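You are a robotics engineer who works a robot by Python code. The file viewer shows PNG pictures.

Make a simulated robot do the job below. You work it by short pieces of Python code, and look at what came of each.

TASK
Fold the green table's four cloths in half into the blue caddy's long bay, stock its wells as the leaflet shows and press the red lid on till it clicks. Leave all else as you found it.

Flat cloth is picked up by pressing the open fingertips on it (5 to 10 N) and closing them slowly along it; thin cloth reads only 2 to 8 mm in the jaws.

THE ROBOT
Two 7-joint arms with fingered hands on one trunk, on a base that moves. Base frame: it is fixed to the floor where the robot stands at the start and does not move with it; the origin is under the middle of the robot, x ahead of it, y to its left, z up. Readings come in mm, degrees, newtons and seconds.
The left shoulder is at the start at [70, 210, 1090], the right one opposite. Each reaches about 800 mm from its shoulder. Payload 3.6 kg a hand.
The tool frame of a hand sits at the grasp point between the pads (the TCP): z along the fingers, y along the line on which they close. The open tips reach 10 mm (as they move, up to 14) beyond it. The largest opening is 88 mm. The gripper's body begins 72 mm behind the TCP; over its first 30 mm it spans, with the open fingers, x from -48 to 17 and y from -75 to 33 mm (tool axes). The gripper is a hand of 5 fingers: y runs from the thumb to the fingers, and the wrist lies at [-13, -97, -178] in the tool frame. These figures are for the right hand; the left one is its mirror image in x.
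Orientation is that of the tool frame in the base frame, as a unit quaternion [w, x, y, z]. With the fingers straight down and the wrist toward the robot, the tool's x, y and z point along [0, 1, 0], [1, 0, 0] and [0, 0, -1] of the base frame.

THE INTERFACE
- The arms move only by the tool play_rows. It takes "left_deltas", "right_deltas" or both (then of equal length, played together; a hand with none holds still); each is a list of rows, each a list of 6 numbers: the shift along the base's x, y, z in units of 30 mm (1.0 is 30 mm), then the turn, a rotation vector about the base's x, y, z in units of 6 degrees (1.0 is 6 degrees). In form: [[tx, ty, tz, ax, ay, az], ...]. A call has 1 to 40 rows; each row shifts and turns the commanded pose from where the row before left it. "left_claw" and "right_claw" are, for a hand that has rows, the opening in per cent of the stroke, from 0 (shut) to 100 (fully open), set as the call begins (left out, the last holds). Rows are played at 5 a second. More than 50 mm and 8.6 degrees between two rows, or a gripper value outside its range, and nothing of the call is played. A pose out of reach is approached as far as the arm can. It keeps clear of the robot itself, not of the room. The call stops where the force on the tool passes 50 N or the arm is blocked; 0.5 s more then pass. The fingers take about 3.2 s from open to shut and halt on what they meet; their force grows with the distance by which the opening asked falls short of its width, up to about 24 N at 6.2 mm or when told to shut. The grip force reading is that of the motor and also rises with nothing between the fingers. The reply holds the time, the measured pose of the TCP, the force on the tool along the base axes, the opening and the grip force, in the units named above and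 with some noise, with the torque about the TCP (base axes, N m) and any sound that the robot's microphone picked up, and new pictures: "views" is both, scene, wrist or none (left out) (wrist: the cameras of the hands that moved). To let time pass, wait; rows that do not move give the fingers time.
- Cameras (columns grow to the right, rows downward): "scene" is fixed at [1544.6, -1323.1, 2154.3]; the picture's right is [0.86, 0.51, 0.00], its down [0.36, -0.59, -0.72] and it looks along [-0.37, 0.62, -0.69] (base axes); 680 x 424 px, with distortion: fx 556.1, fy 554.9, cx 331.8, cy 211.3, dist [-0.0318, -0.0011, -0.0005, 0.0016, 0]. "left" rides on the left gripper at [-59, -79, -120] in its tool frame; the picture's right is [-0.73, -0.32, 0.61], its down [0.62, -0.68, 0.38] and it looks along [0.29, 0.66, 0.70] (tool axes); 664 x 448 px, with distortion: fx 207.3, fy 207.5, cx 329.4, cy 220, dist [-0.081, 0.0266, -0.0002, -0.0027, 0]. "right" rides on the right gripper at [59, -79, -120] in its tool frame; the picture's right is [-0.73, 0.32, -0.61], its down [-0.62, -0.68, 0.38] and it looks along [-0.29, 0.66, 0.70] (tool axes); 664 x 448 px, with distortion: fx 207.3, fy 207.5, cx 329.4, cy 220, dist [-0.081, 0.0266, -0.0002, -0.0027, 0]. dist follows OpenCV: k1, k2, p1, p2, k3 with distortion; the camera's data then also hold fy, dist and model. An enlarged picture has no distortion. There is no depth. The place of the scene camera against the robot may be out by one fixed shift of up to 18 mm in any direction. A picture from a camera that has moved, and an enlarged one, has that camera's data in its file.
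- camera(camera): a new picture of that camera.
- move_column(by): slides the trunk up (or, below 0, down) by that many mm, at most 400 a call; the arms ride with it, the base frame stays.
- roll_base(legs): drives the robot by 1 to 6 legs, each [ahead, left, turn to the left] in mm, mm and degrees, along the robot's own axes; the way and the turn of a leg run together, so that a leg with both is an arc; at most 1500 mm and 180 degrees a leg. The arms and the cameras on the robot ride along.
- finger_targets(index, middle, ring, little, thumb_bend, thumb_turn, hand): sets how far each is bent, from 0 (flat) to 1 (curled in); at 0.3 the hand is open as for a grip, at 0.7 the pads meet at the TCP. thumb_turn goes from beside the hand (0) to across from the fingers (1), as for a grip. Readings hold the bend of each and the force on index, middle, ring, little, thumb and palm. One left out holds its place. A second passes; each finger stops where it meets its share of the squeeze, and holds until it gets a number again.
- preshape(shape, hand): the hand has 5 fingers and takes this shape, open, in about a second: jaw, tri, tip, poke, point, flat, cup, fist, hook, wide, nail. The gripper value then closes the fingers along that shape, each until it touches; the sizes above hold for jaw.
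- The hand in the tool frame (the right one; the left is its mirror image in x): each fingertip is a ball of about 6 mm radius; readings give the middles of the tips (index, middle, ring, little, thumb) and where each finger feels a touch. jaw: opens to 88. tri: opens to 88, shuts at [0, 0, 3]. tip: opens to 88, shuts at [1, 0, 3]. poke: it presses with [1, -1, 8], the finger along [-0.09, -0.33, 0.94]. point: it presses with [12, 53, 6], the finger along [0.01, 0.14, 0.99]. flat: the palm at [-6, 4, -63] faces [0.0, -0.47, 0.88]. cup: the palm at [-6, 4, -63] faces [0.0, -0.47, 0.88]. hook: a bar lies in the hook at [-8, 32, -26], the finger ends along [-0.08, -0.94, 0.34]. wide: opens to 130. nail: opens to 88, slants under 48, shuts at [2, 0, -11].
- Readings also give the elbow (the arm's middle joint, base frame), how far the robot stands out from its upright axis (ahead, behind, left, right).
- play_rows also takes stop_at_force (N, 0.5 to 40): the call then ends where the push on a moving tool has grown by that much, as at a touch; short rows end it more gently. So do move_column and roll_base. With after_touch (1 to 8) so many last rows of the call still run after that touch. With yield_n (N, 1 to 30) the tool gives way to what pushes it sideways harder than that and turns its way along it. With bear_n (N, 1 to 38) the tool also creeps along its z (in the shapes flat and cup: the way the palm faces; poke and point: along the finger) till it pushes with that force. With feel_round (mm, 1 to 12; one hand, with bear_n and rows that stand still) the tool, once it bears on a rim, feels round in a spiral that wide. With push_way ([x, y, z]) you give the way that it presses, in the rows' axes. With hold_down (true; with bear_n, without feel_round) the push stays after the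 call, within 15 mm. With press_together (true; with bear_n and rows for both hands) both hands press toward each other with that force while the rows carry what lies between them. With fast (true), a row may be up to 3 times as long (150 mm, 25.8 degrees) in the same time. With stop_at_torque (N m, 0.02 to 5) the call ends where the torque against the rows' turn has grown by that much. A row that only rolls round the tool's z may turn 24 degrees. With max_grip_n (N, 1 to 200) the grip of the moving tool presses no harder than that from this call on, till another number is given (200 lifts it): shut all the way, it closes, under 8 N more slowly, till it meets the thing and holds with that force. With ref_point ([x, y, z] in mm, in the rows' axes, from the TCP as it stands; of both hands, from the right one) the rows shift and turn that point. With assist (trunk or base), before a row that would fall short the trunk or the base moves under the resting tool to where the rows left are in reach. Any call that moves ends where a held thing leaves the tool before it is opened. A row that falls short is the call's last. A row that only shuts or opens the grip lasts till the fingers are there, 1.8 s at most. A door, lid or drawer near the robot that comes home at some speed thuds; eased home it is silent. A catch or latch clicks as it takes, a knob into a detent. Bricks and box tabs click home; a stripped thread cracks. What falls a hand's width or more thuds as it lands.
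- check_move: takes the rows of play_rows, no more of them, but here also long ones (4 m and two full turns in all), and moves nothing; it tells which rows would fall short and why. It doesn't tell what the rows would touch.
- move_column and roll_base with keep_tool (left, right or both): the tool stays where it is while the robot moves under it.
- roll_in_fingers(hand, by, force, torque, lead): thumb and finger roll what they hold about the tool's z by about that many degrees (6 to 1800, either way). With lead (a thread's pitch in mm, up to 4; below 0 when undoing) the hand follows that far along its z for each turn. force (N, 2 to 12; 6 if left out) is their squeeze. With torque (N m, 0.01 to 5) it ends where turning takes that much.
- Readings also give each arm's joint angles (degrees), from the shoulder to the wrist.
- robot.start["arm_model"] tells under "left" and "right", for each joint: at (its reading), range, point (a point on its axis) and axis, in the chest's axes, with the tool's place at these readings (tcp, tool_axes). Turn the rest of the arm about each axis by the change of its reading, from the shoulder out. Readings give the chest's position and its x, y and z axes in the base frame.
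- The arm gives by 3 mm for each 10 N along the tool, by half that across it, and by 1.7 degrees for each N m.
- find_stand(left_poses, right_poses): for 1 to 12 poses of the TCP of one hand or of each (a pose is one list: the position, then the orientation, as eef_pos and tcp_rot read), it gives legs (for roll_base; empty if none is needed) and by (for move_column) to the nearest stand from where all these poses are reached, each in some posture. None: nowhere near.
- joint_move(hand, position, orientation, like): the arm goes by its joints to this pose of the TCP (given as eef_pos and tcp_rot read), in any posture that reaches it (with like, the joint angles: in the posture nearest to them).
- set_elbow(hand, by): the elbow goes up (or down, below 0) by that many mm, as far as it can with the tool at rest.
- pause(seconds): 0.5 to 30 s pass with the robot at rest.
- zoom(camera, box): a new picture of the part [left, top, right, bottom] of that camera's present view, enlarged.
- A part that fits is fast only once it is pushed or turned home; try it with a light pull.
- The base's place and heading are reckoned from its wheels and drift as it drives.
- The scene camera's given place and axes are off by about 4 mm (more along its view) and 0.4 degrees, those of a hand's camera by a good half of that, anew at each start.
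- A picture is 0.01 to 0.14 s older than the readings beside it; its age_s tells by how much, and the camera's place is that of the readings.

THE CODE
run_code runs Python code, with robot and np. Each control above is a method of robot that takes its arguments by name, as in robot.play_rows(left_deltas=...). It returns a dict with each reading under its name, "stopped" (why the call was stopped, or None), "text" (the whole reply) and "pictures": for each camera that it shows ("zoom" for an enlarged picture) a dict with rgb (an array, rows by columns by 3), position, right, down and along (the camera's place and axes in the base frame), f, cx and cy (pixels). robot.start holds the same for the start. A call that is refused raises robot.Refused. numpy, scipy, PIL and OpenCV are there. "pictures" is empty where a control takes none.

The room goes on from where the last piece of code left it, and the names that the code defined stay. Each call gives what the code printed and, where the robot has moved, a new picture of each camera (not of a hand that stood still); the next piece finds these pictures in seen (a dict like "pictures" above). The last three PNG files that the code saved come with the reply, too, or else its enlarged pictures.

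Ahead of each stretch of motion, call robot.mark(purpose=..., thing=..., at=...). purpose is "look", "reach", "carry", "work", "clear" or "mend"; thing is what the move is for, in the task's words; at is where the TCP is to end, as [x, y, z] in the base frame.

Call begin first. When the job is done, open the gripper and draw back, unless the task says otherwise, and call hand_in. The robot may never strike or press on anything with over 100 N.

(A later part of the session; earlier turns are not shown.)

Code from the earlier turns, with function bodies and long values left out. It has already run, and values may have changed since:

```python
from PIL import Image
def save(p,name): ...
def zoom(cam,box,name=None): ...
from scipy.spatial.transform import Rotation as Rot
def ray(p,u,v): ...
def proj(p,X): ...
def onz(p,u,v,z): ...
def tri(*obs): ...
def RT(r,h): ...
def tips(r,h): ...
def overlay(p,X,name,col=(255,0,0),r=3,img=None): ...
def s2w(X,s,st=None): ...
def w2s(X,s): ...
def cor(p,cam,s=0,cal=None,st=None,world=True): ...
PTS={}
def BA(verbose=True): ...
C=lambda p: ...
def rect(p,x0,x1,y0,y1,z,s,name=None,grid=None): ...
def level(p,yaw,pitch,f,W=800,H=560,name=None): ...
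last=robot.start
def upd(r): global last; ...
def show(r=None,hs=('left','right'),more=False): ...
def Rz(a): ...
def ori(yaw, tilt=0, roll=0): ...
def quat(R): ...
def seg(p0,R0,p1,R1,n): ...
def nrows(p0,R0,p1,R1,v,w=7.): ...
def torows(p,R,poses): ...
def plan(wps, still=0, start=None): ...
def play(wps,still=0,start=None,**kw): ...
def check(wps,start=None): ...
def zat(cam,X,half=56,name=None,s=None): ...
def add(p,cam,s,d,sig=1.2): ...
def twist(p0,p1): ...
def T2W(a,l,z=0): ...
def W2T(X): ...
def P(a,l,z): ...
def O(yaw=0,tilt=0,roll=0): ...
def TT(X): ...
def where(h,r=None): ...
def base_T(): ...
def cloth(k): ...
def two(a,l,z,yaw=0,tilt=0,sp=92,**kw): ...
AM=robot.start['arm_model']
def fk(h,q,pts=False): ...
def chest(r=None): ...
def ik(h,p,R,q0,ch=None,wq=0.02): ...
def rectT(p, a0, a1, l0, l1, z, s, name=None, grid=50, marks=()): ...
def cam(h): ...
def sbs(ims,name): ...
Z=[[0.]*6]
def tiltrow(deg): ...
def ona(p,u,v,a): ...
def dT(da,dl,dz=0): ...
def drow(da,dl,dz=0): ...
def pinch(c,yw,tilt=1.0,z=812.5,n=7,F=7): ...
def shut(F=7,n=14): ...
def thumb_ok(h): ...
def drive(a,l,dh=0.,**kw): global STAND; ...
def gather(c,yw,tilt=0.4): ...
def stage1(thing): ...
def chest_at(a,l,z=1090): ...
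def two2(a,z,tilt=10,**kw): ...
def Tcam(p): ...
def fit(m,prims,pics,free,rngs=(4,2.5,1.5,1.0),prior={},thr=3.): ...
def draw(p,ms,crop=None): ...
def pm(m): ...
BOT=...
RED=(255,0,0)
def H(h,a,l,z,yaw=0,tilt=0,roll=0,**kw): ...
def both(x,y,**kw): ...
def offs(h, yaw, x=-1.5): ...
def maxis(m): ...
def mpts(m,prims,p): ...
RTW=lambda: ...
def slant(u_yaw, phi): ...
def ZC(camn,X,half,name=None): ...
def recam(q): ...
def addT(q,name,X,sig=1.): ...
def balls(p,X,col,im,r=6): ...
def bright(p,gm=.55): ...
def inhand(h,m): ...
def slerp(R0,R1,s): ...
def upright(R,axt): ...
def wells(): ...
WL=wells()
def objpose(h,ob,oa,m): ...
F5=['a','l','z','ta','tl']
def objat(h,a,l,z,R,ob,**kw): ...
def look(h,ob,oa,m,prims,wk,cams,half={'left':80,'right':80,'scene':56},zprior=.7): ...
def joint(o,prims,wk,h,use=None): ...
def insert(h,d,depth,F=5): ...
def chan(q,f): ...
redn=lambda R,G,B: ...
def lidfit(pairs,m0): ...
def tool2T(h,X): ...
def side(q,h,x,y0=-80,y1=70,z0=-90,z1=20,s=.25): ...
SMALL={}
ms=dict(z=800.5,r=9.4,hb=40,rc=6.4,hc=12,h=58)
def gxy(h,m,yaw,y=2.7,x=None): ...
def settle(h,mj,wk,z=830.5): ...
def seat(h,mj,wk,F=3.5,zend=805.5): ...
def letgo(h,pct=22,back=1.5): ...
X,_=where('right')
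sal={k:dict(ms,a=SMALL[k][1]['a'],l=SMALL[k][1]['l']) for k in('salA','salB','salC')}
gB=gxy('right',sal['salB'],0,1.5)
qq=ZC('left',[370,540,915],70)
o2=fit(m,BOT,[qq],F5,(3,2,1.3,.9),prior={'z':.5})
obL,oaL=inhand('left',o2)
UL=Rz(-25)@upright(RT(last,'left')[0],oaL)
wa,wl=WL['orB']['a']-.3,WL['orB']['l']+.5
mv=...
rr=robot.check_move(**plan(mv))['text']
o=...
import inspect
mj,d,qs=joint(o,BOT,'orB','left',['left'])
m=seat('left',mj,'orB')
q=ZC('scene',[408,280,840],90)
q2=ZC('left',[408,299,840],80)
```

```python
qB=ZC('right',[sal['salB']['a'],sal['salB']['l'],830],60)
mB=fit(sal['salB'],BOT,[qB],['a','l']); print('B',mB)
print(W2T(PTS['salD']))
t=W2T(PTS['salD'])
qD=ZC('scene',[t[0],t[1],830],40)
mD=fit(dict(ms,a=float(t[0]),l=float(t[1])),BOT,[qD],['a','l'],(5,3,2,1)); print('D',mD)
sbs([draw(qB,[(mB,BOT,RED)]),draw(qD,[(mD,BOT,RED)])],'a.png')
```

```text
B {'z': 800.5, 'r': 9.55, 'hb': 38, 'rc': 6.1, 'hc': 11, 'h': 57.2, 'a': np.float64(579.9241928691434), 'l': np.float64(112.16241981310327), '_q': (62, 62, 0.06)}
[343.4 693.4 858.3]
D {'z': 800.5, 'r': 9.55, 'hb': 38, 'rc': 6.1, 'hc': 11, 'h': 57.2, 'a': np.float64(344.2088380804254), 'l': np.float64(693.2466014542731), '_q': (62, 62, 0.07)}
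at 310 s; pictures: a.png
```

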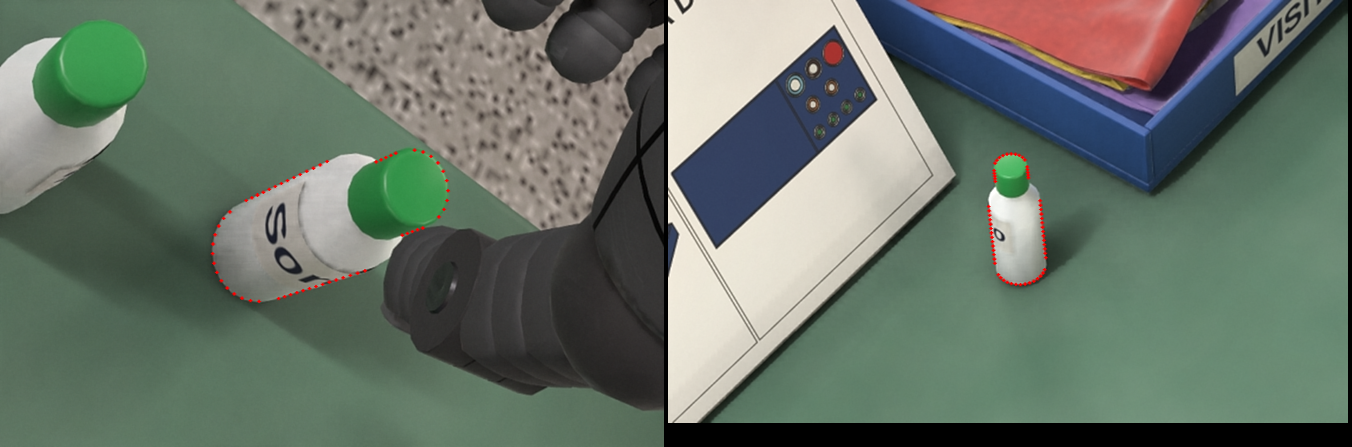

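```python
print({k:np.round(W2T(v),0).tolist() for k,v in PTS.items() if np.ndim(v)==1 and len(v)==3})
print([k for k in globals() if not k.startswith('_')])
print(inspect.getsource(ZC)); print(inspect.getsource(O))
```

```text
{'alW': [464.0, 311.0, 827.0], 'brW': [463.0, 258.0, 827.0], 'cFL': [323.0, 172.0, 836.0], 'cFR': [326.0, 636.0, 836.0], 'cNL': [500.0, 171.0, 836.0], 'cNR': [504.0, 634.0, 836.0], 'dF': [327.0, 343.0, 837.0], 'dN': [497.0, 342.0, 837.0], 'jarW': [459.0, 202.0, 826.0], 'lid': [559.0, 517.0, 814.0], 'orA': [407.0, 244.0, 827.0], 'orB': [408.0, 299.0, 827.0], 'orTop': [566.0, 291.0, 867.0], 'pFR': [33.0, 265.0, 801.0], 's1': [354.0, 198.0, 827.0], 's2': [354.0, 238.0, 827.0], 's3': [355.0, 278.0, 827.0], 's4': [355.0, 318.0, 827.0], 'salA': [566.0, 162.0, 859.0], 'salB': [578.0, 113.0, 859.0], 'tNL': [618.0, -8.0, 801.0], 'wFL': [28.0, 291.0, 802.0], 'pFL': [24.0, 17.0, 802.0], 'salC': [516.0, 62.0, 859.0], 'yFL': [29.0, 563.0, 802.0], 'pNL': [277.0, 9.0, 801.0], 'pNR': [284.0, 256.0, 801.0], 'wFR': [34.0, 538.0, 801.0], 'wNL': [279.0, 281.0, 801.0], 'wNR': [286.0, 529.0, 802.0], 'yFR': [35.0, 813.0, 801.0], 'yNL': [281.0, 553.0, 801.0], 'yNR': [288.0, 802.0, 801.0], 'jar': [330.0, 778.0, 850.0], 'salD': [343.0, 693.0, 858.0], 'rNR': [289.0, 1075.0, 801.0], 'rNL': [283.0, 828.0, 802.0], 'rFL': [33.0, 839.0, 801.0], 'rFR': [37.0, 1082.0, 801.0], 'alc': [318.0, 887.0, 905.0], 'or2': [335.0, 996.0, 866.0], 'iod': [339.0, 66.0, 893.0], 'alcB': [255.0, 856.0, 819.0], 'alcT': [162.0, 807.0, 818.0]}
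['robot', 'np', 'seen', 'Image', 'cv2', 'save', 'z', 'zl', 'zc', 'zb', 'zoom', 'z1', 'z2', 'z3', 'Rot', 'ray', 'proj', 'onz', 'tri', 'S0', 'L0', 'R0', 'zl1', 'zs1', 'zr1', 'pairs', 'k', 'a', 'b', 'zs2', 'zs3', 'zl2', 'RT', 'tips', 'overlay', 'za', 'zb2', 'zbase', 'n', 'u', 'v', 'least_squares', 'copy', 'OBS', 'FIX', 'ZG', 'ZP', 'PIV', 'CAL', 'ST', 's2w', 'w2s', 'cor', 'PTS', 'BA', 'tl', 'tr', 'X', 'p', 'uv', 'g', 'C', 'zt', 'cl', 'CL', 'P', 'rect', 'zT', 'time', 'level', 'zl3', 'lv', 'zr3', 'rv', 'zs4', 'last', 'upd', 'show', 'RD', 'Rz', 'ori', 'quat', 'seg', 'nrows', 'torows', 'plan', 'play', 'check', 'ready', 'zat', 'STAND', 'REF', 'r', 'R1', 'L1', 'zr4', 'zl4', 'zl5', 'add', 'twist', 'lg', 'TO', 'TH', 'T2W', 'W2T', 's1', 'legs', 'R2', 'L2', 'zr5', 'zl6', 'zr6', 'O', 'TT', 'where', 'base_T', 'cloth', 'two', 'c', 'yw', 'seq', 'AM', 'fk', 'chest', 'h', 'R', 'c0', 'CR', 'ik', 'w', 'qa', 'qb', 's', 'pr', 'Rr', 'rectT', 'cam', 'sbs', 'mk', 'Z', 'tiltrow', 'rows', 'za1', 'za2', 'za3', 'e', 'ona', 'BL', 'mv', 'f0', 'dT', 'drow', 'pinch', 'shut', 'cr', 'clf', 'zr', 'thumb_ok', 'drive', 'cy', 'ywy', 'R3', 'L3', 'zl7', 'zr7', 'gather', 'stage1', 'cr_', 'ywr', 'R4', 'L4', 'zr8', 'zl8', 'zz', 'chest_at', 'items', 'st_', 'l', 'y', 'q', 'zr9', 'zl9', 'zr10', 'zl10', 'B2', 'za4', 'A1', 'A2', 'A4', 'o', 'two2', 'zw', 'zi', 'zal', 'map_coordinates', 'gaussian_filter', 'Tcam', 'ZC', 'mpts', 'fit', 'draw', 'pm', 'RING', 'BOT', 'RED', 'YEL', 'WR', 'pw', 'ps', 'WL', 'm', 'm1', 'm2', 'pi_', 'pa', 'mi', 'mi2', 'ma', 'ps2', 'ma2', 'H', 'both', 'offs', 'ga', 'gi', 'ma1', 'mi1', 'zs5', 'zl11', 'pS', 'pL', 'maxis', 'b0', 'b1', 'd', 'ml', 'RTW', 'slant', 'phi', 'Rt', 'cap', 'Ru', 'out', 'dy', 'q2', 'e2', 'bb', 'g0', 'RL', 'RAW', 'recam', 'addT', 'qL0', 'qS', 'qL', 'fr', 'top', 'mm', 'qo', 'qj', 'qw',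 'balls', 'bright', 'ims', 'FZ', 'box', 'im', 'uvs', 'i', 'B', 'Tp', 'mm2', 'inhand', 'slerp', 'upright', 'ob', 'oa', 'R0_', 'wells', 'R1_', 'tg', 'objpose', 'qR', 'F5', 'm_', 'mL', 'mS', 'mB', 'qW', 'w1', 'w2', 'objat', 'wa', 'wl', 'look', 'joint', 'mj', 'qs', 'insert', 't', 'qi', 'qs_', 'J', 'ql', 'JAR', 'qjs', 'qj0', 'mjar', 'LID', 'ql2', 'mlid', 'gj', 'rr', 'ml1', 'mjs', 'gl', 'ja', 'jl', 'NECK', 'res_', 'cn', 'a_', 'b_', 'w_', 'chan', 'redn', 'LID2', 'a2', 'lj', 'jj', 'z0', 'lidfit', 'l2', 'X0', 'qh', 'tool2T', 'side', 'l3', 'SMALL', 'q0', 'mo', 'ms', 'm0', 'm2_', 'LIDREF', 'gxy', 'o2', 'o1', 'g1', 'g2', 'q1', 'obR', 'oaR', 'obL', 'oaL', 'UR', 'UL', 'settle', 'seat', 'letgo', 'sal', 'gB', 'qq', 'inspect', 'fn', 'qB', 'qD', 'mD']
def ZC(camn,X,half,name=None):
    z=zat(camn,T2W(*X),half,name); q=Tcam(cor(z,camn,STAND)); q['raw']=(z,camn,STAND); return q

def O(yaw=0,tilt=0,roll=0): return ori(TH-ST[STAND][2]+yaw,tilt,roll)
at 310 s; pictures: none, as the robot has not moved
```

```python
q=ZC('scene',[430,850,880],210,'a.png')
def rayT(q,u,v):
    d=np.array(q['along'])+np.array(q['right'])*(u-q['cx'])/q['f']+np.array(q['down'])*(v-q['cy'])/q['f']
    return np.array(q['position']),d/np.linalg.norm(d)
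print(q['rgb'].shape)
Image.fromarray(q['rgb']).resize((1360,848)).save('a.png')
```

```text
(423, 680, 3)
at 310 s; pictures: a.png
```

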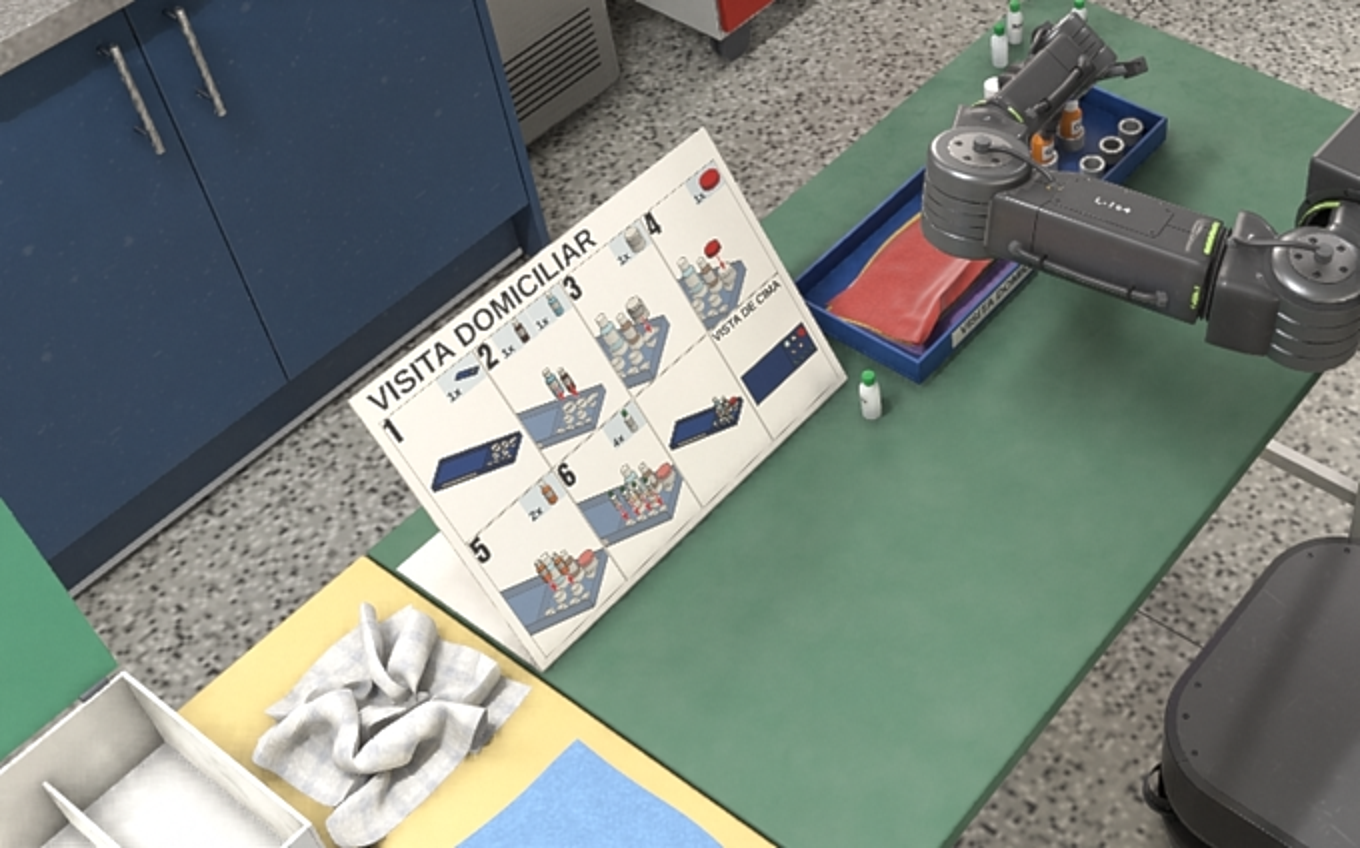

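```python
def atz(q,u,v,z):
    p,d=rayT(q,u,v); return p+d*(z-p[2])/d[2]
bR=atz(q,847/2,381/2,801); bL=atz(q,543/2,672/2,801)
e=(bL-bR)/np.linalg.norm(bL-bR)
p,d=rayT(q,703/2,128/2); tR=p+d*((bR-p)@e)/(d@e)
p,d=rayT(q,350/2,402/2); tL=p+d*((bL-p)@e)/(d@e)
print(bR.round(),bL.round(),tR.round(),tL.round())
for yaw in (0,-15,-30,15):
    g=gxy('left',mD,yaw,1.5)
    mv=[H('left',411,296,930,-30,v=20),H('left',g[0],560,935,yaw,v=28),H('left',g[0],g[1],900,yaw,v=24),H('left',g[0],g[1],855,yaw,v=15)]
    print(yaw,robot.check_move(**plan(mv))['text'])
print(last['left_joint angles'],last['right_joint angles'])
```

```text
[390. 675. 801.] [ 394. 1094.  801.] [ 540.  674. 1064.] [ 543. 1092. 1062.]
0 every row is in reach
left fingertips at the last pose, as now bent (base frame): [[814.0, -413.0, 851.0], [815.0, -427.0, 852.0], [825.0, -441.0, 910.0], [824.0, -451.0, 914.0], [835.0, -421.0, 853.0]]
-15 every row is in reach
left fingertips at the last pose, as now bent (base frame): [[816.0, -411.0, 851.0], [813.0, -425.0, 852.0], [819.0, -440.0, 910.0], [816.0, -450.0, 914.0], [835.0, -424.0, 853.0]]
-30 every row is in reach
left fingertips at the last pose, as now bent (base frame): [[818.0, -410.0, 851.0], [812.0, -423.0, 852.0], [814.0, -439.0, 910.0], [808.0, -447.0, 914.0], [833.0, -428.0, 853.0]]
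15 every row is in reach
left fingertips at the last pose, as now bent (base frame): [[812.0, -416.0, 851.0], [817.0, -429.0, 852.0], [830.0, -439.0, 910.0], [832.0, -449.0, 914.0], [835.0, -418.0, 853.0]]
[94.4, 19.6, -102.9, 98.1, 56.8, -55.7, 64.0] [99.5, 27.9, -117.1, 56.2, 90.8, -42.8, 32.4]
at 310 s; pictures: scene
```

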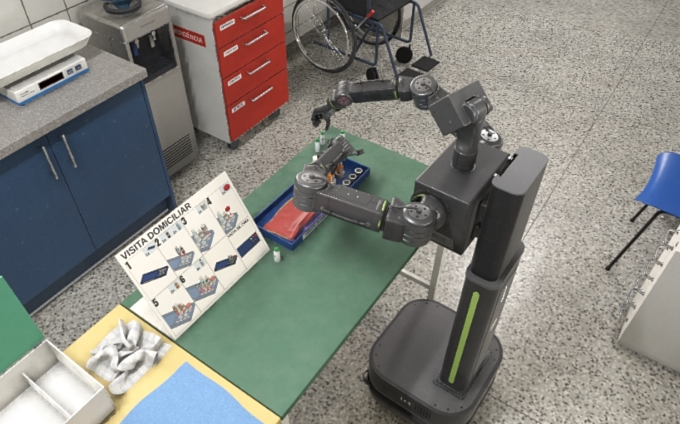

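```python
def jpath(h,mv):
    pl=plan(mv)[h+'_deltas']; R,t=RT(last,h); q=np.array(last[h+'_joint angles']); out=[]
    for i,row in enumerate(pl):
        t=t+np.array(row[:3])*30; R=Rot.from_rotvec(np.radians(np.array(row[3:])*6)).as_matrix()@R
        q2,e=ik(h,t,R,q); out.append((np.abs(q2-q).max(),e)); q=q2
        if i%4==3 or i==len(pl)-1: print(i,q.round(0).tolist(),round(out[-1][0],1),round(e,2))
for yaw in (0,-20):
    g=gxy('left',mD,yaw,1.5)
    mv=[H('left',411,296,930,-30,v=20),H('left',g[0],560,935,yaw,v=28),H('left',g[0],g[1],900,yaw,v=24),H('left',g[0],g[1],855,yaw,v=15)]
    print(yaw); jpath('left',mv)
print(AM['left']['range'])
print(last['right_fingertips'],last['right_opening'])
```

```text
0
3 [100.0, 19.0, -99.0, 96.0, 68.0, -60.0, 57.0] 2.8 0.0
7 [103.0, 37.0, -101.0, 114.0, 64.0, -67.0, 69.0] 4.4 0.0
11 [106.0, 55.0, -103.0, 126.0, 62.0, -72.0, 74.0] 4.7 0.0
15 [106.0, 72.0, -105.0, 129.0, 61.0, -69.0, 65.0] 3.9 0.0
19 [105.0, 85.0, -107.0, 124.0, 63.0, -60.0, 48.0] 4.5 0.0
22 [100.0, 84.0, -111.0, 123.0, 56.0, -54.0, 52.0] 2.5 0.0
-20
3 [100.0, 19.0, -99.0, 96.0, 68.0, -60.0, 57.0] 2.8 0.0
7 [102.0, 38.0, -100.0, 113.0, 67.0, -62.0, 59.0] 4.9 0.0
11 [105.0, 59.0, -102.0, 125.0, 68.0, -61.0, 53.0] 5.2 0.0
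15 [105.0, 76.0, -103.0, 126.0, 72.0, -58.0, 38.0] 4.7 0.0
19 [103.0, 87.0, -105.0, 118.0, 79.0, -52.0, 17.0] 5.4 0.0
22 [99.0, 86.0, -109.0, 117.0, 74.0, -45.0, 19.0] 2.5 0.0
[[-66.0, 170.0], [-23.0, 147.0], [-147.0, 147.0], [2.0, 144.0], [-164.0, 164.0], [-81.0, 81.0], [-172.0, 172.0]]
[[4.6, 23.3, 3.0], [-9.7, 22.9, 2.8], [-24.1, 23.2, -0.4], [-35.4, 24.5, -10.3], [-0.2, -22.7, 1.7]] 33.8
at 310 s; pictures: none, as the robot has not moved
```

```python
robot.mark(purpose='clear',thing='orange bottle',at=P(410,297,930).tolist())
letgo('left'); show(hs=['left'])
pl,_=where('left')
gB=gxy('right',mB,0,1.5)
robot.mark(purpose='reach',thing='saline bottle',at=P(gB[0],gB[1],855).tolist())
mv=[both(H('left',pl[0],pl[1],884,-30),H('right',gB[0],gB[1],873,0),n=2),both(H('left',pl[0],pl[1],930,-30),H('right',gB[0],gB[1],855,0),n=3)]
play(mv); show()
print(where('left'),where('right'))
```

```text
t 311.5 stopped None base [1315.3, -107.3, 175.6] chest z 1087.3
  left [775.8, -21.1, 870.0] [-0.01, -0.478, 0.878, 0.018] F [-0.5, 0.0, 0.9] open 18.7 gf 0.1 ff [0.0, 0.1, 0.0, 0.0, 0.0, 0.1]
t 313.0 stopped None base [1315.3, -107.3, 175.6] chest z 1087.1
  left [775.9, -20.5, 929.8] [0.001, -0.482, 0.876, 0.0] F [-0.2, -0.4, 0.0] open 18.7 gf 0.0 ff [0.0, 0.1, 0.0, 0.0, 0.0, 0.1]
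  right [612.7, 170.6, 855.2] [-0.001, -0.691, 0.723, 0.003] F [0.9, -0.7, 0.2] open 33.8 gf 0.0 ff [0.0, 0.0, 0.0, 0.0, 0.0, 0.1]
(array([409.4, 297.4, 929.8]), array([-29.7,  -0.1,  -0.1])) (array([581.2, 113.9, 855.2]), array([ 0. ,  0.3, -0.2]))
at 313 s; pictures: scene, right, left
```

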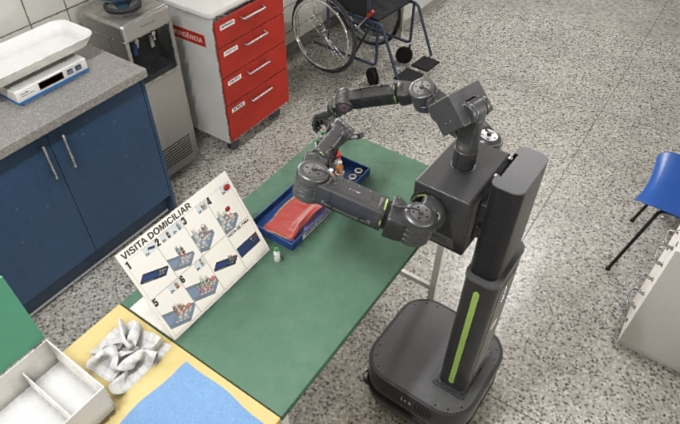

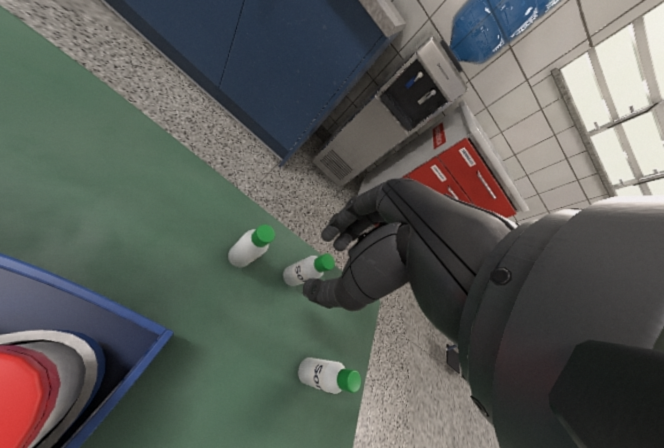

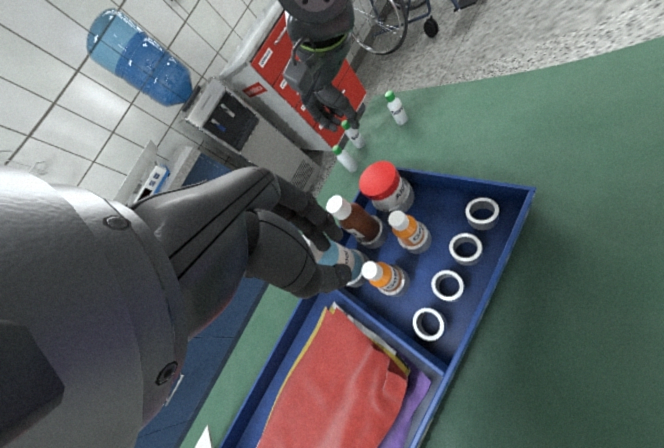

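```python
gD=gxy('left',mD,0,1.5)
robot.mark(purpose='reach',thing='saline bottle',at=P(gD[0],gD[1],895).tolist())
mv=[H('left',gD[0]+10,540,935,-10,v=28),H('left',gD[0],650,925,0,v=22),H('left',gD[0],gD[1],895,0,v=16)]
pl=plan(mv); n=len(pl['left_deltas']); print(n)
r=upd(robot.play_rows(left_deltas=pl['left_deltas'],right_deltas=Z*n,left_claw=38,right_claw=0,max_grip_n=10)); show(more=True)
print(where('left'),where('right'))
qB=ZC('right',[mB['a'],mB['l'],830],55); mB1=fit(mB,BOT,[qB],F5,(3,2,1.3,.9),prior={'z':.3}); print(mB1)
qD=ZC('left',[mD['a'],mD['l'],830],60); mD1=fit(mD,BOT,[qD],['a','l']); print(mD1)
sbs([draw(qB,[(mB1,BOT,RED)]),draw(qD,[(mD1,BOT,RED)])],'a.png')
```

```text
19
t 318.0 stopped None base [1315.3, -107.3, 175.6] chest z 1086.9
  left [821.5, -419.6, 895.5] [0.0, -0.69, 0.724, -0.001] F [0.3, -0.5, 0.0] open 31.7 gf 0.1 ff [0.1, 0.0, 0.0, 0.0, 0.2, 0.0]
    joints [100.5, 85.5, -103.4, 123.9, 62.4, -60.0, 47.7] elbow [1154.0, -612.0, 1090.0] T [0.03, 0.03, -0.01] tips [[-7.5, 22.4, 4.0], [7.7, 22.5, 4.4], [20.8, -6.0, -47.1], [30.7, -6.8, -52.6], [0.0, -23.9, 3.5]]
  right [612.4, 170.1, 855.3] [-0.001, -0.691, 0.723, 0.003] F [1.0, -0.1, 0.7] open 4.3 gf 7.0 ff [3.0, 5.1, 0.0, 0.0, 6.4, 0.0]
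    joints [96.7, 27.5, -117.4, 55.7, 88.5, -40.3, 33.9] elbow [989.0, 246.9, 1107.0] T [-0.04, 0.13, 0.0] tips [[5.4, 4.9, 2.9], [-9.2, 8.9, 3.8], [-24.4, 2.2, 0.0], [-35.8, 3.1, -10.3], [0.0, -9.5, 2.5]]
(array([345.5, 694. , 895.5]), array([-0.1, -0.1,  0.1])) (array([581.4, 114.5, 855.3]), array([ 0. ,  0.3, -0.2]))
{'z': np.float64(800.5134170205876), 'r': 9.55, 'hb': 38, 'rc': 6.1, 'hc': 11, 'h': 57.2, 'a': np.float64(579.0633695219778), 'l': np.float64(113.59244766607473), '_q': (50, 55, 0.04), 'ta': np.float64(3.096712365826009), 'tl': np.float64(-3.2027872658636287)}
{'z': 800.5, 'r': 9.55, 'hb': 38, 'rc': 6.1, 'hc': 11, 'h': 57.2, 'a': np.float64(344.39983121279255), 'l': np.float64(694.6785111184595), '_q': (61, 62, 0.08)}
at 318 s; pictures: scene, right, left, a.png
```

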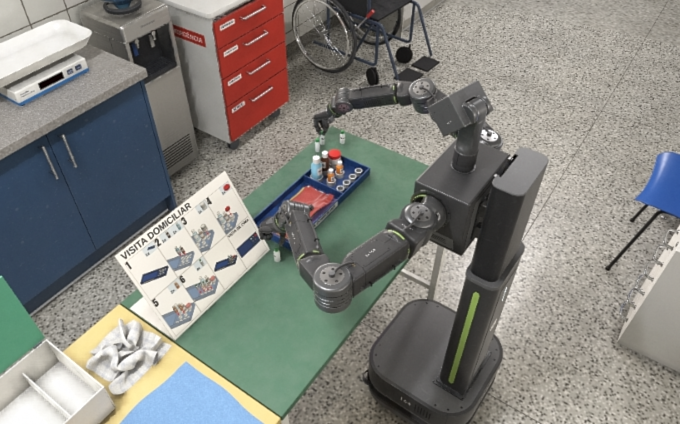

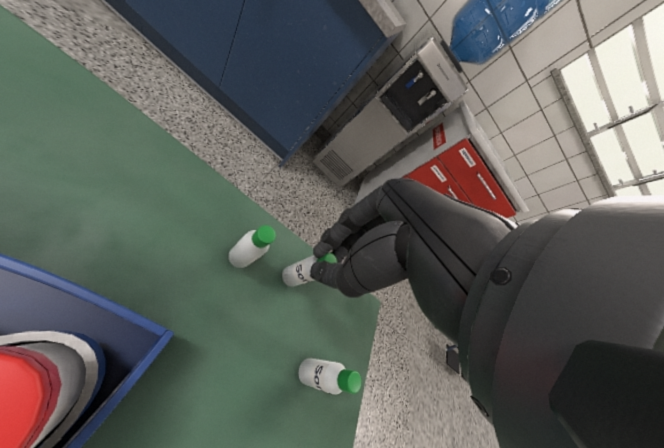

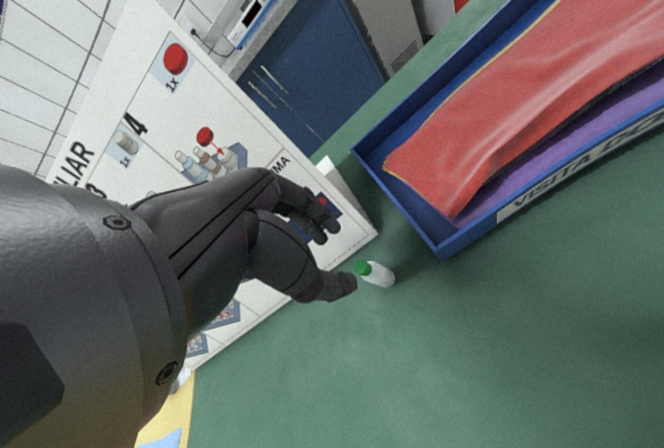

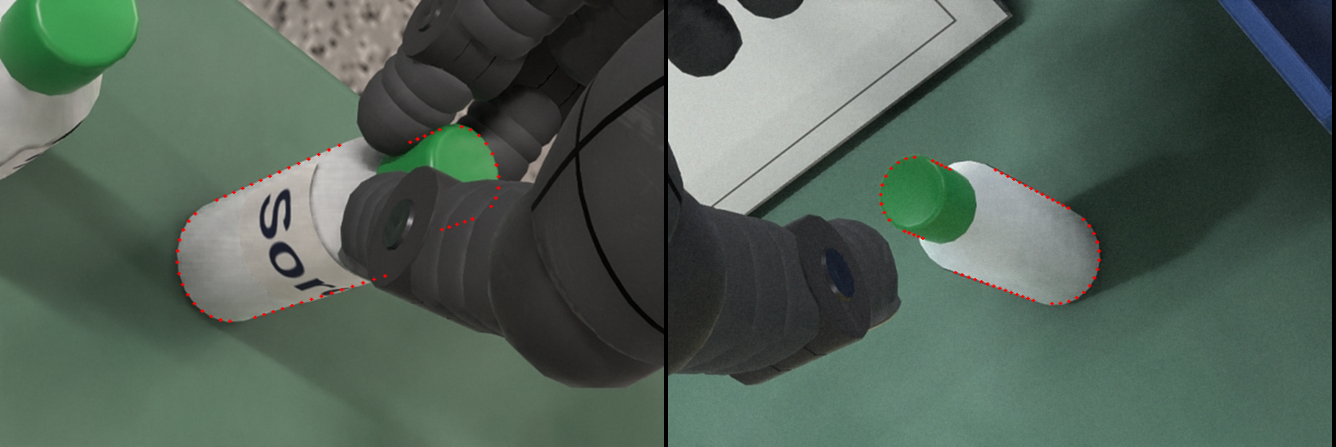

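```python
obR,oaR=inhand('right',mB1); UR=upright(O(0),oaR); print(obR,oaR)
gD=gxy('left',mD1,0,1.0)
R0_=RT(last,'right')[0]
w3=WL['s3']
mvA=[both(objat('right',mB1['a'],mB1['l'],815,R0_,obR),H('left',gD[0],gD[1],880,0),n=2),both(objat('right',mB1['a']-10,mB1['l'],880,UR,obR),H('left',gD[0],gD[1],855,0),n=4)]
print(robot.check_move(**plan(mvA+[objat('right',410,135,888,UR,obR,v=28),objat('right',352,215,880,UR,obR,v=25),objat('right',w3['a'],w3['l'],865,UR,obR,v=20),objat('right',w3['a'],w3['l'],833,UR,obR,v=12),objat('right',w3['a'],w3['l'],808,UR,obR,v=12)]))['text'])
jpath('right',mvA+[objat('right',410,135,888,UR,obR,v=28),objat('right',352,215,880,UR,obR,v=25),objat('right',w3['a'],w3['l'],865,UR,obR,v=20),objat('right',w3['a'],w3['l'],833,UR,obR,v=12),objat('right',w3['a'],w3['l'],808,UR,obR,v=12)])
robot.mark(purpose='carry',thing='saline bottle',at=(P(w3['a'],w3['l'],833)-UR@obR).tolist())
play(mvA); show(); print(where('left'),where('right'))
```

```text
[-0.7 -2.7 54.8] [-0.1  0.1 -1. ]
every row is in reach
left fingertips at the last pose, as now bent (base frame): [[800.0, -411.0, 851.0], [799.0, -426.0, 851.0], [827.0, -441.0, 902.0], [827.0, -451.0, 907.0], [845.0, -421.0, 852.0]]
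right fingertips at the last pose, as now bent (base frame): [[826.0, -11.0, 859.0], [823.0, 3.0, 859.0], [830.0, 17.0, 863.0], [830.0, 29.0, 874.0], [840.0, -7.0, 859.0]]
3 [103.0, 30.0, -118.0, 61.0, 86.0, -44.0, 37.0] 2.9 0.0
7 [113.0, 39.0, -122.0, 85.0, 75.0, -48.0, 54.0] 8.9 0.0
11 [121.0, 51.0, -123.0, 114.0, 64.0, -58.0, 70.0] 6.6 0.0
15 [120.0, 42.0, -120.0, 127.0, 60.0, -68.0, 90.0] 4.8 0.0
19 [116.0, 29.0, -117.0, 122.0, 60.0, -70.0, 98.0] 3.1 0.0
23 [111.0, 28.0, -120.0, 121.0, 53.0, -70.0, 102.0] 1.4 0.0
25 [109.0, 28.0, -121.0, 121.0, 50.0, -69.0, 103.0] 1.4 0.0
t 319.7 stopped None base [1315.3, -107.3, 175.6] chest z 1087.2
  left [821.1, -420.1, 854.7] [0.0, -0.69, 0.724, -0.001] F [0.2, 0.0, 0.7] open 31.7 gf 0.0 ff [0.0, 0.1, 0.0, 0.0, 0.0, 0.0]
  right [625.1, 166.6, 934.4] [0.003, -0.69, 0.722, 0.039] F [0.5, 0.3, -0.7] open 4.3 gf 6.5 ff [3.0, 5.3, 0.0, 0.1, 6.1, 0.0]
(array([345.9, 694.5, 854.7]), array([-0.1, -0.1,  0.1])) (array([568.6, 117.4, 934.4]), array([-0.1,  3. , -3.3]))
at 320 s; pictures: scene, right, left
```

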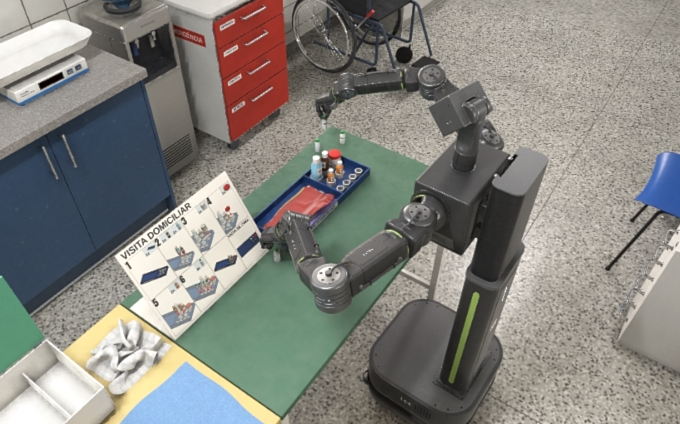

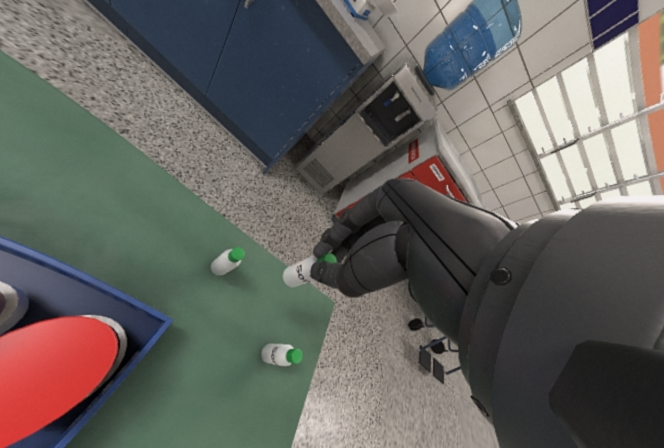

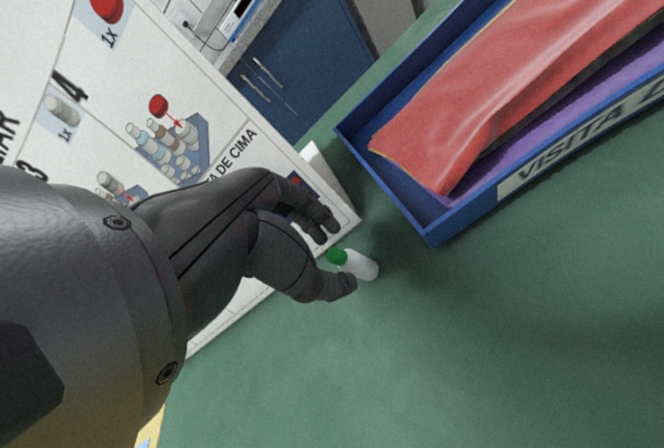

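```python
UR=upright(O(12),oaR); UR1=upright(O(5),oaR)
mv=[objat('right',410,135,888,UR1,obR,v=28),objat('right',352,215,882,UR,obR,v=25),objat('right',w3['a'],w3['l'],868,UR,obR,v=20),objat('right',w3['a'],w3['l'],834,UR,obR,v=12)]
pl=plan(mv); n=len(pl['right_deltas'])
r=upd(robot.play_rows(right_deltas=pl['right_deltas'],left_deltas=Z*n,left_claw=0,max_grip_n=10)); show(more=True)
print(where('left'),where('right'))
o=look('right',obR,oaR,mB1,BOT,'s3',['right','scene'],half={'right':70,'left':70,'scene':46})
qD=ZC('left',[mD['a'],mD['l'],830],55); mD2=fit(mD1,BOT,[qD],F5,(3,2,1.3,.9),prior={'z':.3}); print(mD2)
sbs([draw(qD,[(mD2,BOT,RED)])],'b.png')
```

```text
t 323.6 stopped None base [1315.3, -107.3, 175.6] chest z 1088.2
  left [821.2, -420.1, 854.8] [0.0, -0.69, 0.724, -0.001] F [-0.5, -0.3, 0.6] open 0.7 gf 9.6 ff [10.1, 8.9, 0.0, 0.0, 10.3, 0.1]
    joints [95.1, 84.6, -106.1, 122.7, 55.6, -54.1, 51.7] elbow [1149.0, -611.0, 1085.0] T [0.01, -0.02, -0.01] tips [[-9.4, 3.8, 4.0], [7.8, 5.3, 2.8], [21.5, -3.3, -54.2], [31.2, -5.2, -58.5], [-0.5, -10.5, 2.2]]
  right [832.3, -7.2, 889.3] [0.005, 0.761, -0.647, -0.041] F [0.9, 0.3, -0.3] open 4.7 gf 7.4 ff [4.4, 6.5, 0.0, 0.0, 6.2, 0.1]
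    joints [113.6, 32.3, -121.1, 123.2, 51.9, -60.7, 90.9] elbow [1018.0, 268.0, 1184.0] T [-0.02, 0.12, 0.03] tips [[5.4, 4.9, 2.9], [-8.4, 8.0, 2.6], [-24.4, 2.2, 0.0], [-35.8, 3.1, -10.3], [0.1, -10.6, 1.6]]
(array([345.8, 694.5, 854.8]), array([-0.1, -0.1,  0.1])) (array([353.7, 281.5, 889.3]), array([11.8,  3.5, -3.2]))
right obj [355.46, 277.1, 834.73, -1.39, 0.84] (50, 58, 0.04) well 354.43 277.57 (51, 52, 0.07) well-obj -1.03 0.48
scene obj [355.86, 276.12, 834.59, -1.87, 0.94] (54, 62, 0.1) well 354.47 277.79 (58, 61, 0.12) well-obj -1.39 1.67
{'z': np.float64(800.646063889436), 'r': 9.55, 'hb': 38, 'rc': 6.1, 'hc': 11, 'h': 57.2, 'a': np.float64(341.48979230176894), 'l': np.float64(693.3839402121638), '_q': (55, 57, 0.06), 'ta': np.float64(6.340541703262525), 'tl': np.float64(1.8314434719615527)}
at 324 s; pictures: scene, right, left, a.png, b.png
```

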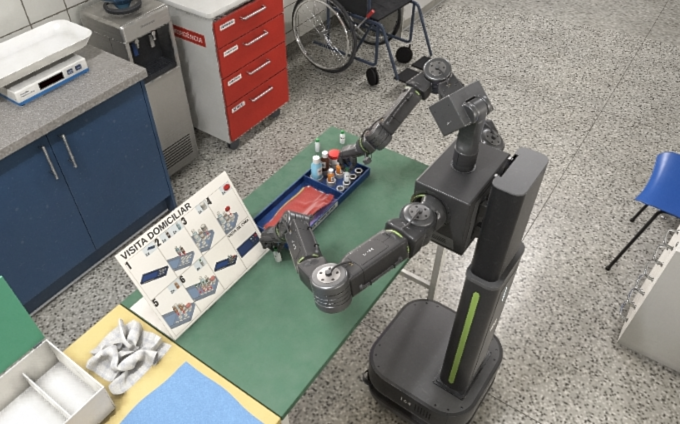

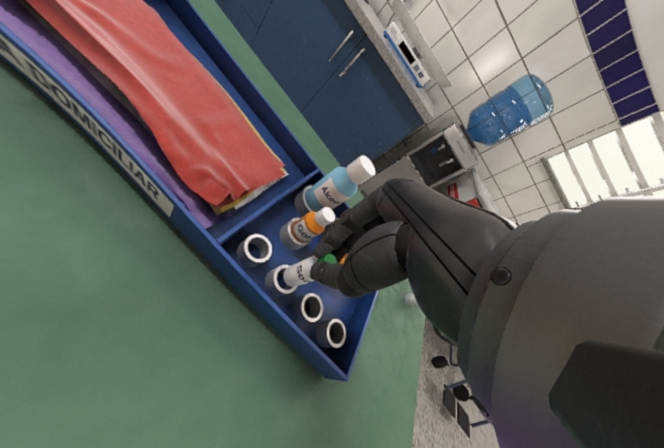

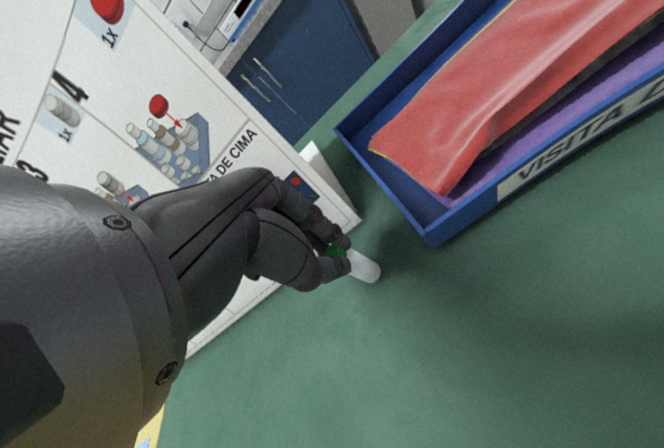

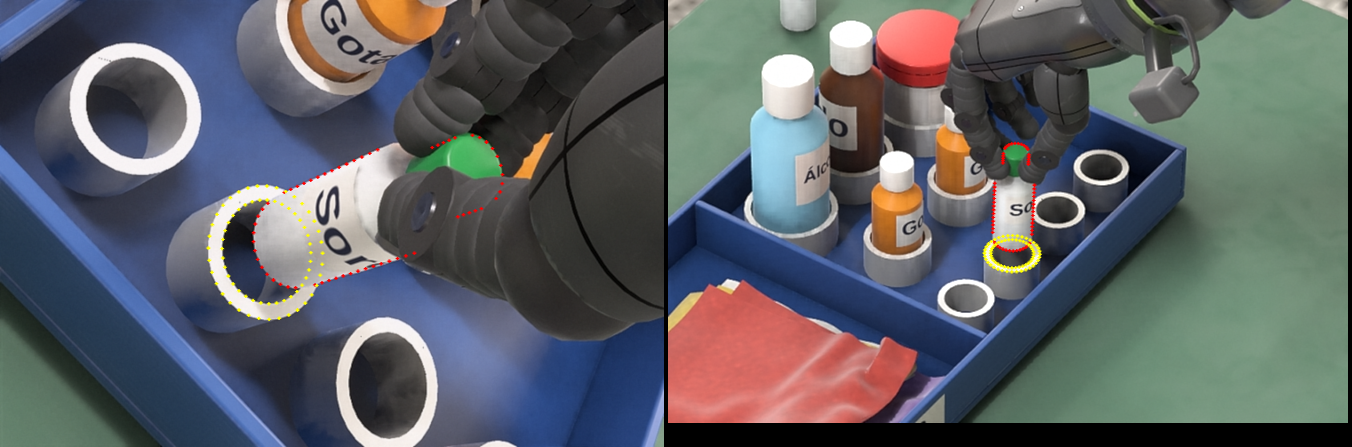

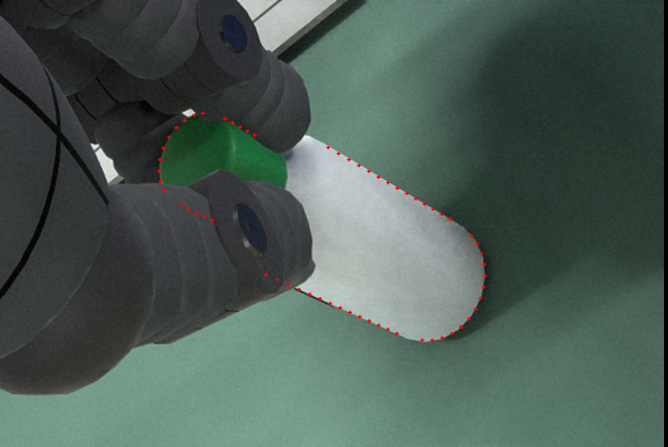

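```python
obL,oaL=inhand('left',mD2); print(obL.round(2),oaL.round(3))
mj,d,qs=joint(o,BOT,'s3','right',['right','scene'])
robot.mark(purpose='carry',thing='saline bottle',at=P(354,282,863).tolist())
m=seat('right',mj,'s3'); print(where('right'))
q=ZC('scene',[355,277,835],46); q2=ZC('right',[355,277,830],70)
sbs([q['rgb'],q2['rgb']],'a.png')
```

```text
[-1.2 -4.3 54.2] [ 0.   0.1 -1. ]
joint [355.82, 277.4, 836.12, -2.09, 1.02] (102, 118, 0.11) well-obj [-0.42, 0.12]
t 326.2 stopped stopped in row 9 (right hand): the force on the tool changed by as much as was asked; the commanded pose now lies on the row's line, as far along as the tool got base [1315.3, -107.3, 175.6] chest z 1088.1
  right [830.9, -6.5, 862.9] [0.0, 0.762, -0.647, -0.024] F [0.3, 0.2, -0.7] open 5.0 gf 8.6 ff [4.5, 6.5, 0.1, 0.0, 6.9, 0.0]
    joints [109.6, 32.3, -121.7, 121.3, 49.7, -59.1, 91.1] elbow [1012.0, 269.0, 1165.0] T [-0.05, 0.11, 0.05] tips [[5.4, 4.9, 2.9], [-8.4, 8.0, 2.6], [-24.4, 2.2, 0.0], [-35.8, 3.1, -10.3], [1.1, -9.1, 2.3]]
foot now at 355.5 277.5 809.6
(array([355.1, 280.9, 862.9]), array([11.9,  1.8, -2.1]))
at 326 s; pictures: scene, right, a.png
```

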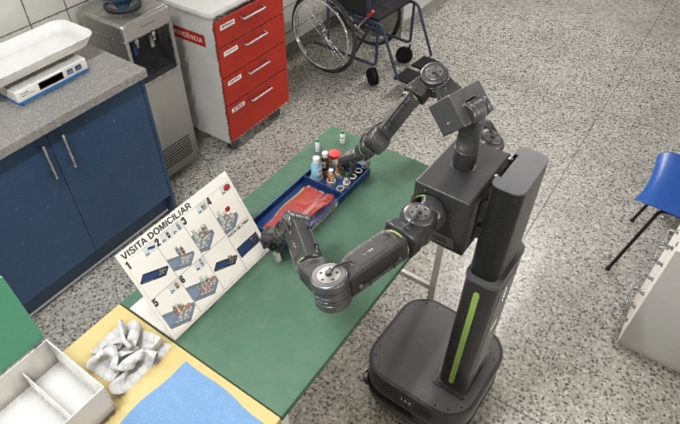

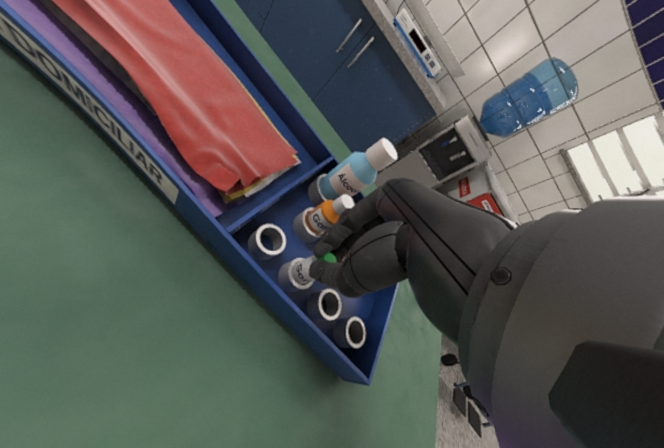

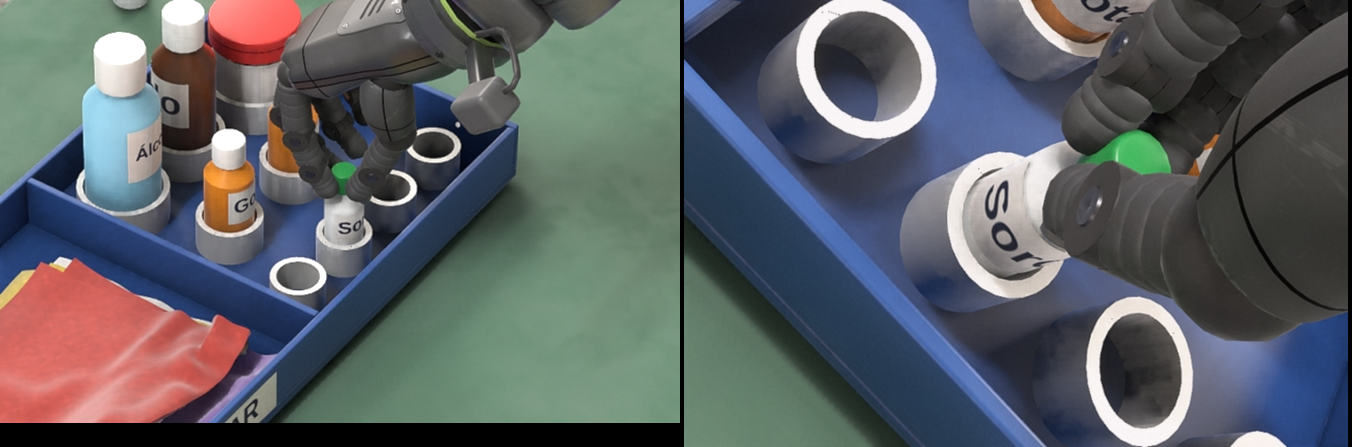

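```python
robot.mark(purpose='clear',thing='saline bottle',at=P(354,281,915).tolist())
letgo('right'); show(hs=['right'])
pr_,_=where('right'); RL0=RT(last,'left')[0]; w4=WL['s4']
UL0=upright(O(0),oaL); UL=upright(O(-22),oaL); UL1=upright(O(-12),oaL)
gA=gxy('right',sal['salA'],0,1.0,x=-2.5)
mv1=[both(H('right',pr_[0],pr_[1],878,12),objat('left',mD2['a'],mD2['l'],815,RL0,obL),n=2),both(H('right',pr_[0],pr_[1]-3,920,12),objat('left',mD2['a'],mD2['l']-5,870,UL0,obL),n=3)]
mv2=[both(H('right',440,165,925,5),objat('left',348,545,885,UL1,obL),n=6),both(H('right',gA[0],gA[1],915,0),objat('left',353,380,880,UL,obL),n=6),
     both(H('right',gA[0],gA[1],895,0),objat('left',w4['a'],w4['l']+3,865,UL,obL),n=3),both(H('right',gA[0],gA[1],882,0),objat('left',w4['a'],w4['l'],834,UL,obL),n=3)]
print(robot.check_move(**plan(mv1+mv2))['text']); jpath('left',mv1+mv2)
```

```text
t 327.8 stopped None base [1315.3, -107.3, 175.6] chest z 1088.2
  right [832.3, -6.1, 862.7] [0.0, 0.762, -0.647, -0.024] F [0.7, 0.6, -0.6] open 19.4 gf 0.0 ff [0.1, 0.0, 0.1, 0.0, 0.0, 0.0]
every row is in reach
left fingertips at the last pose, as now bent (base frame): [[833.0, -36.0, 885.0], [820.0, -46.0, 885.0], [831.0, -64.0, 943.0], [828.0, -74.0, 948.0], [840.0, -48.0, 885.0]]
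right fingertips at the last pose, as now bent (base frame): [[607.0, 117.0, 879.0], [606.0, 131.0, 878.0], [607.0, 145.0, 882.0], [606.0, 158.0, 892.0], [638.0, 121.0, 880.0]]
3 [100.0, 87.0, -102.0, 128.0, 57.0, -60.0, 52.0] 2.3 0.0
7 [101.0, 78.0, -100.0, 133.0, 55.0, -65.0, 59.0] 3.5 0.0
11 [101.0, 61.0, -99.0, 133.0, 54.0, -69.0, 67.0] 5.0 0.0
15 [99.0, 41.0, -97.0, 126.0, 53.0, -72.0, 74.0] 5.0 0.0
19 [97.0, 24.0, -97.0, 116.0, 50.0, -74.0, 80.0] 3.9 0.0
22 [94.0, 23.0, -100.0, 115.0, 46.0, -73.0, 82.0] 1.6 0.0
at 328 s; pictures: scene, right
```

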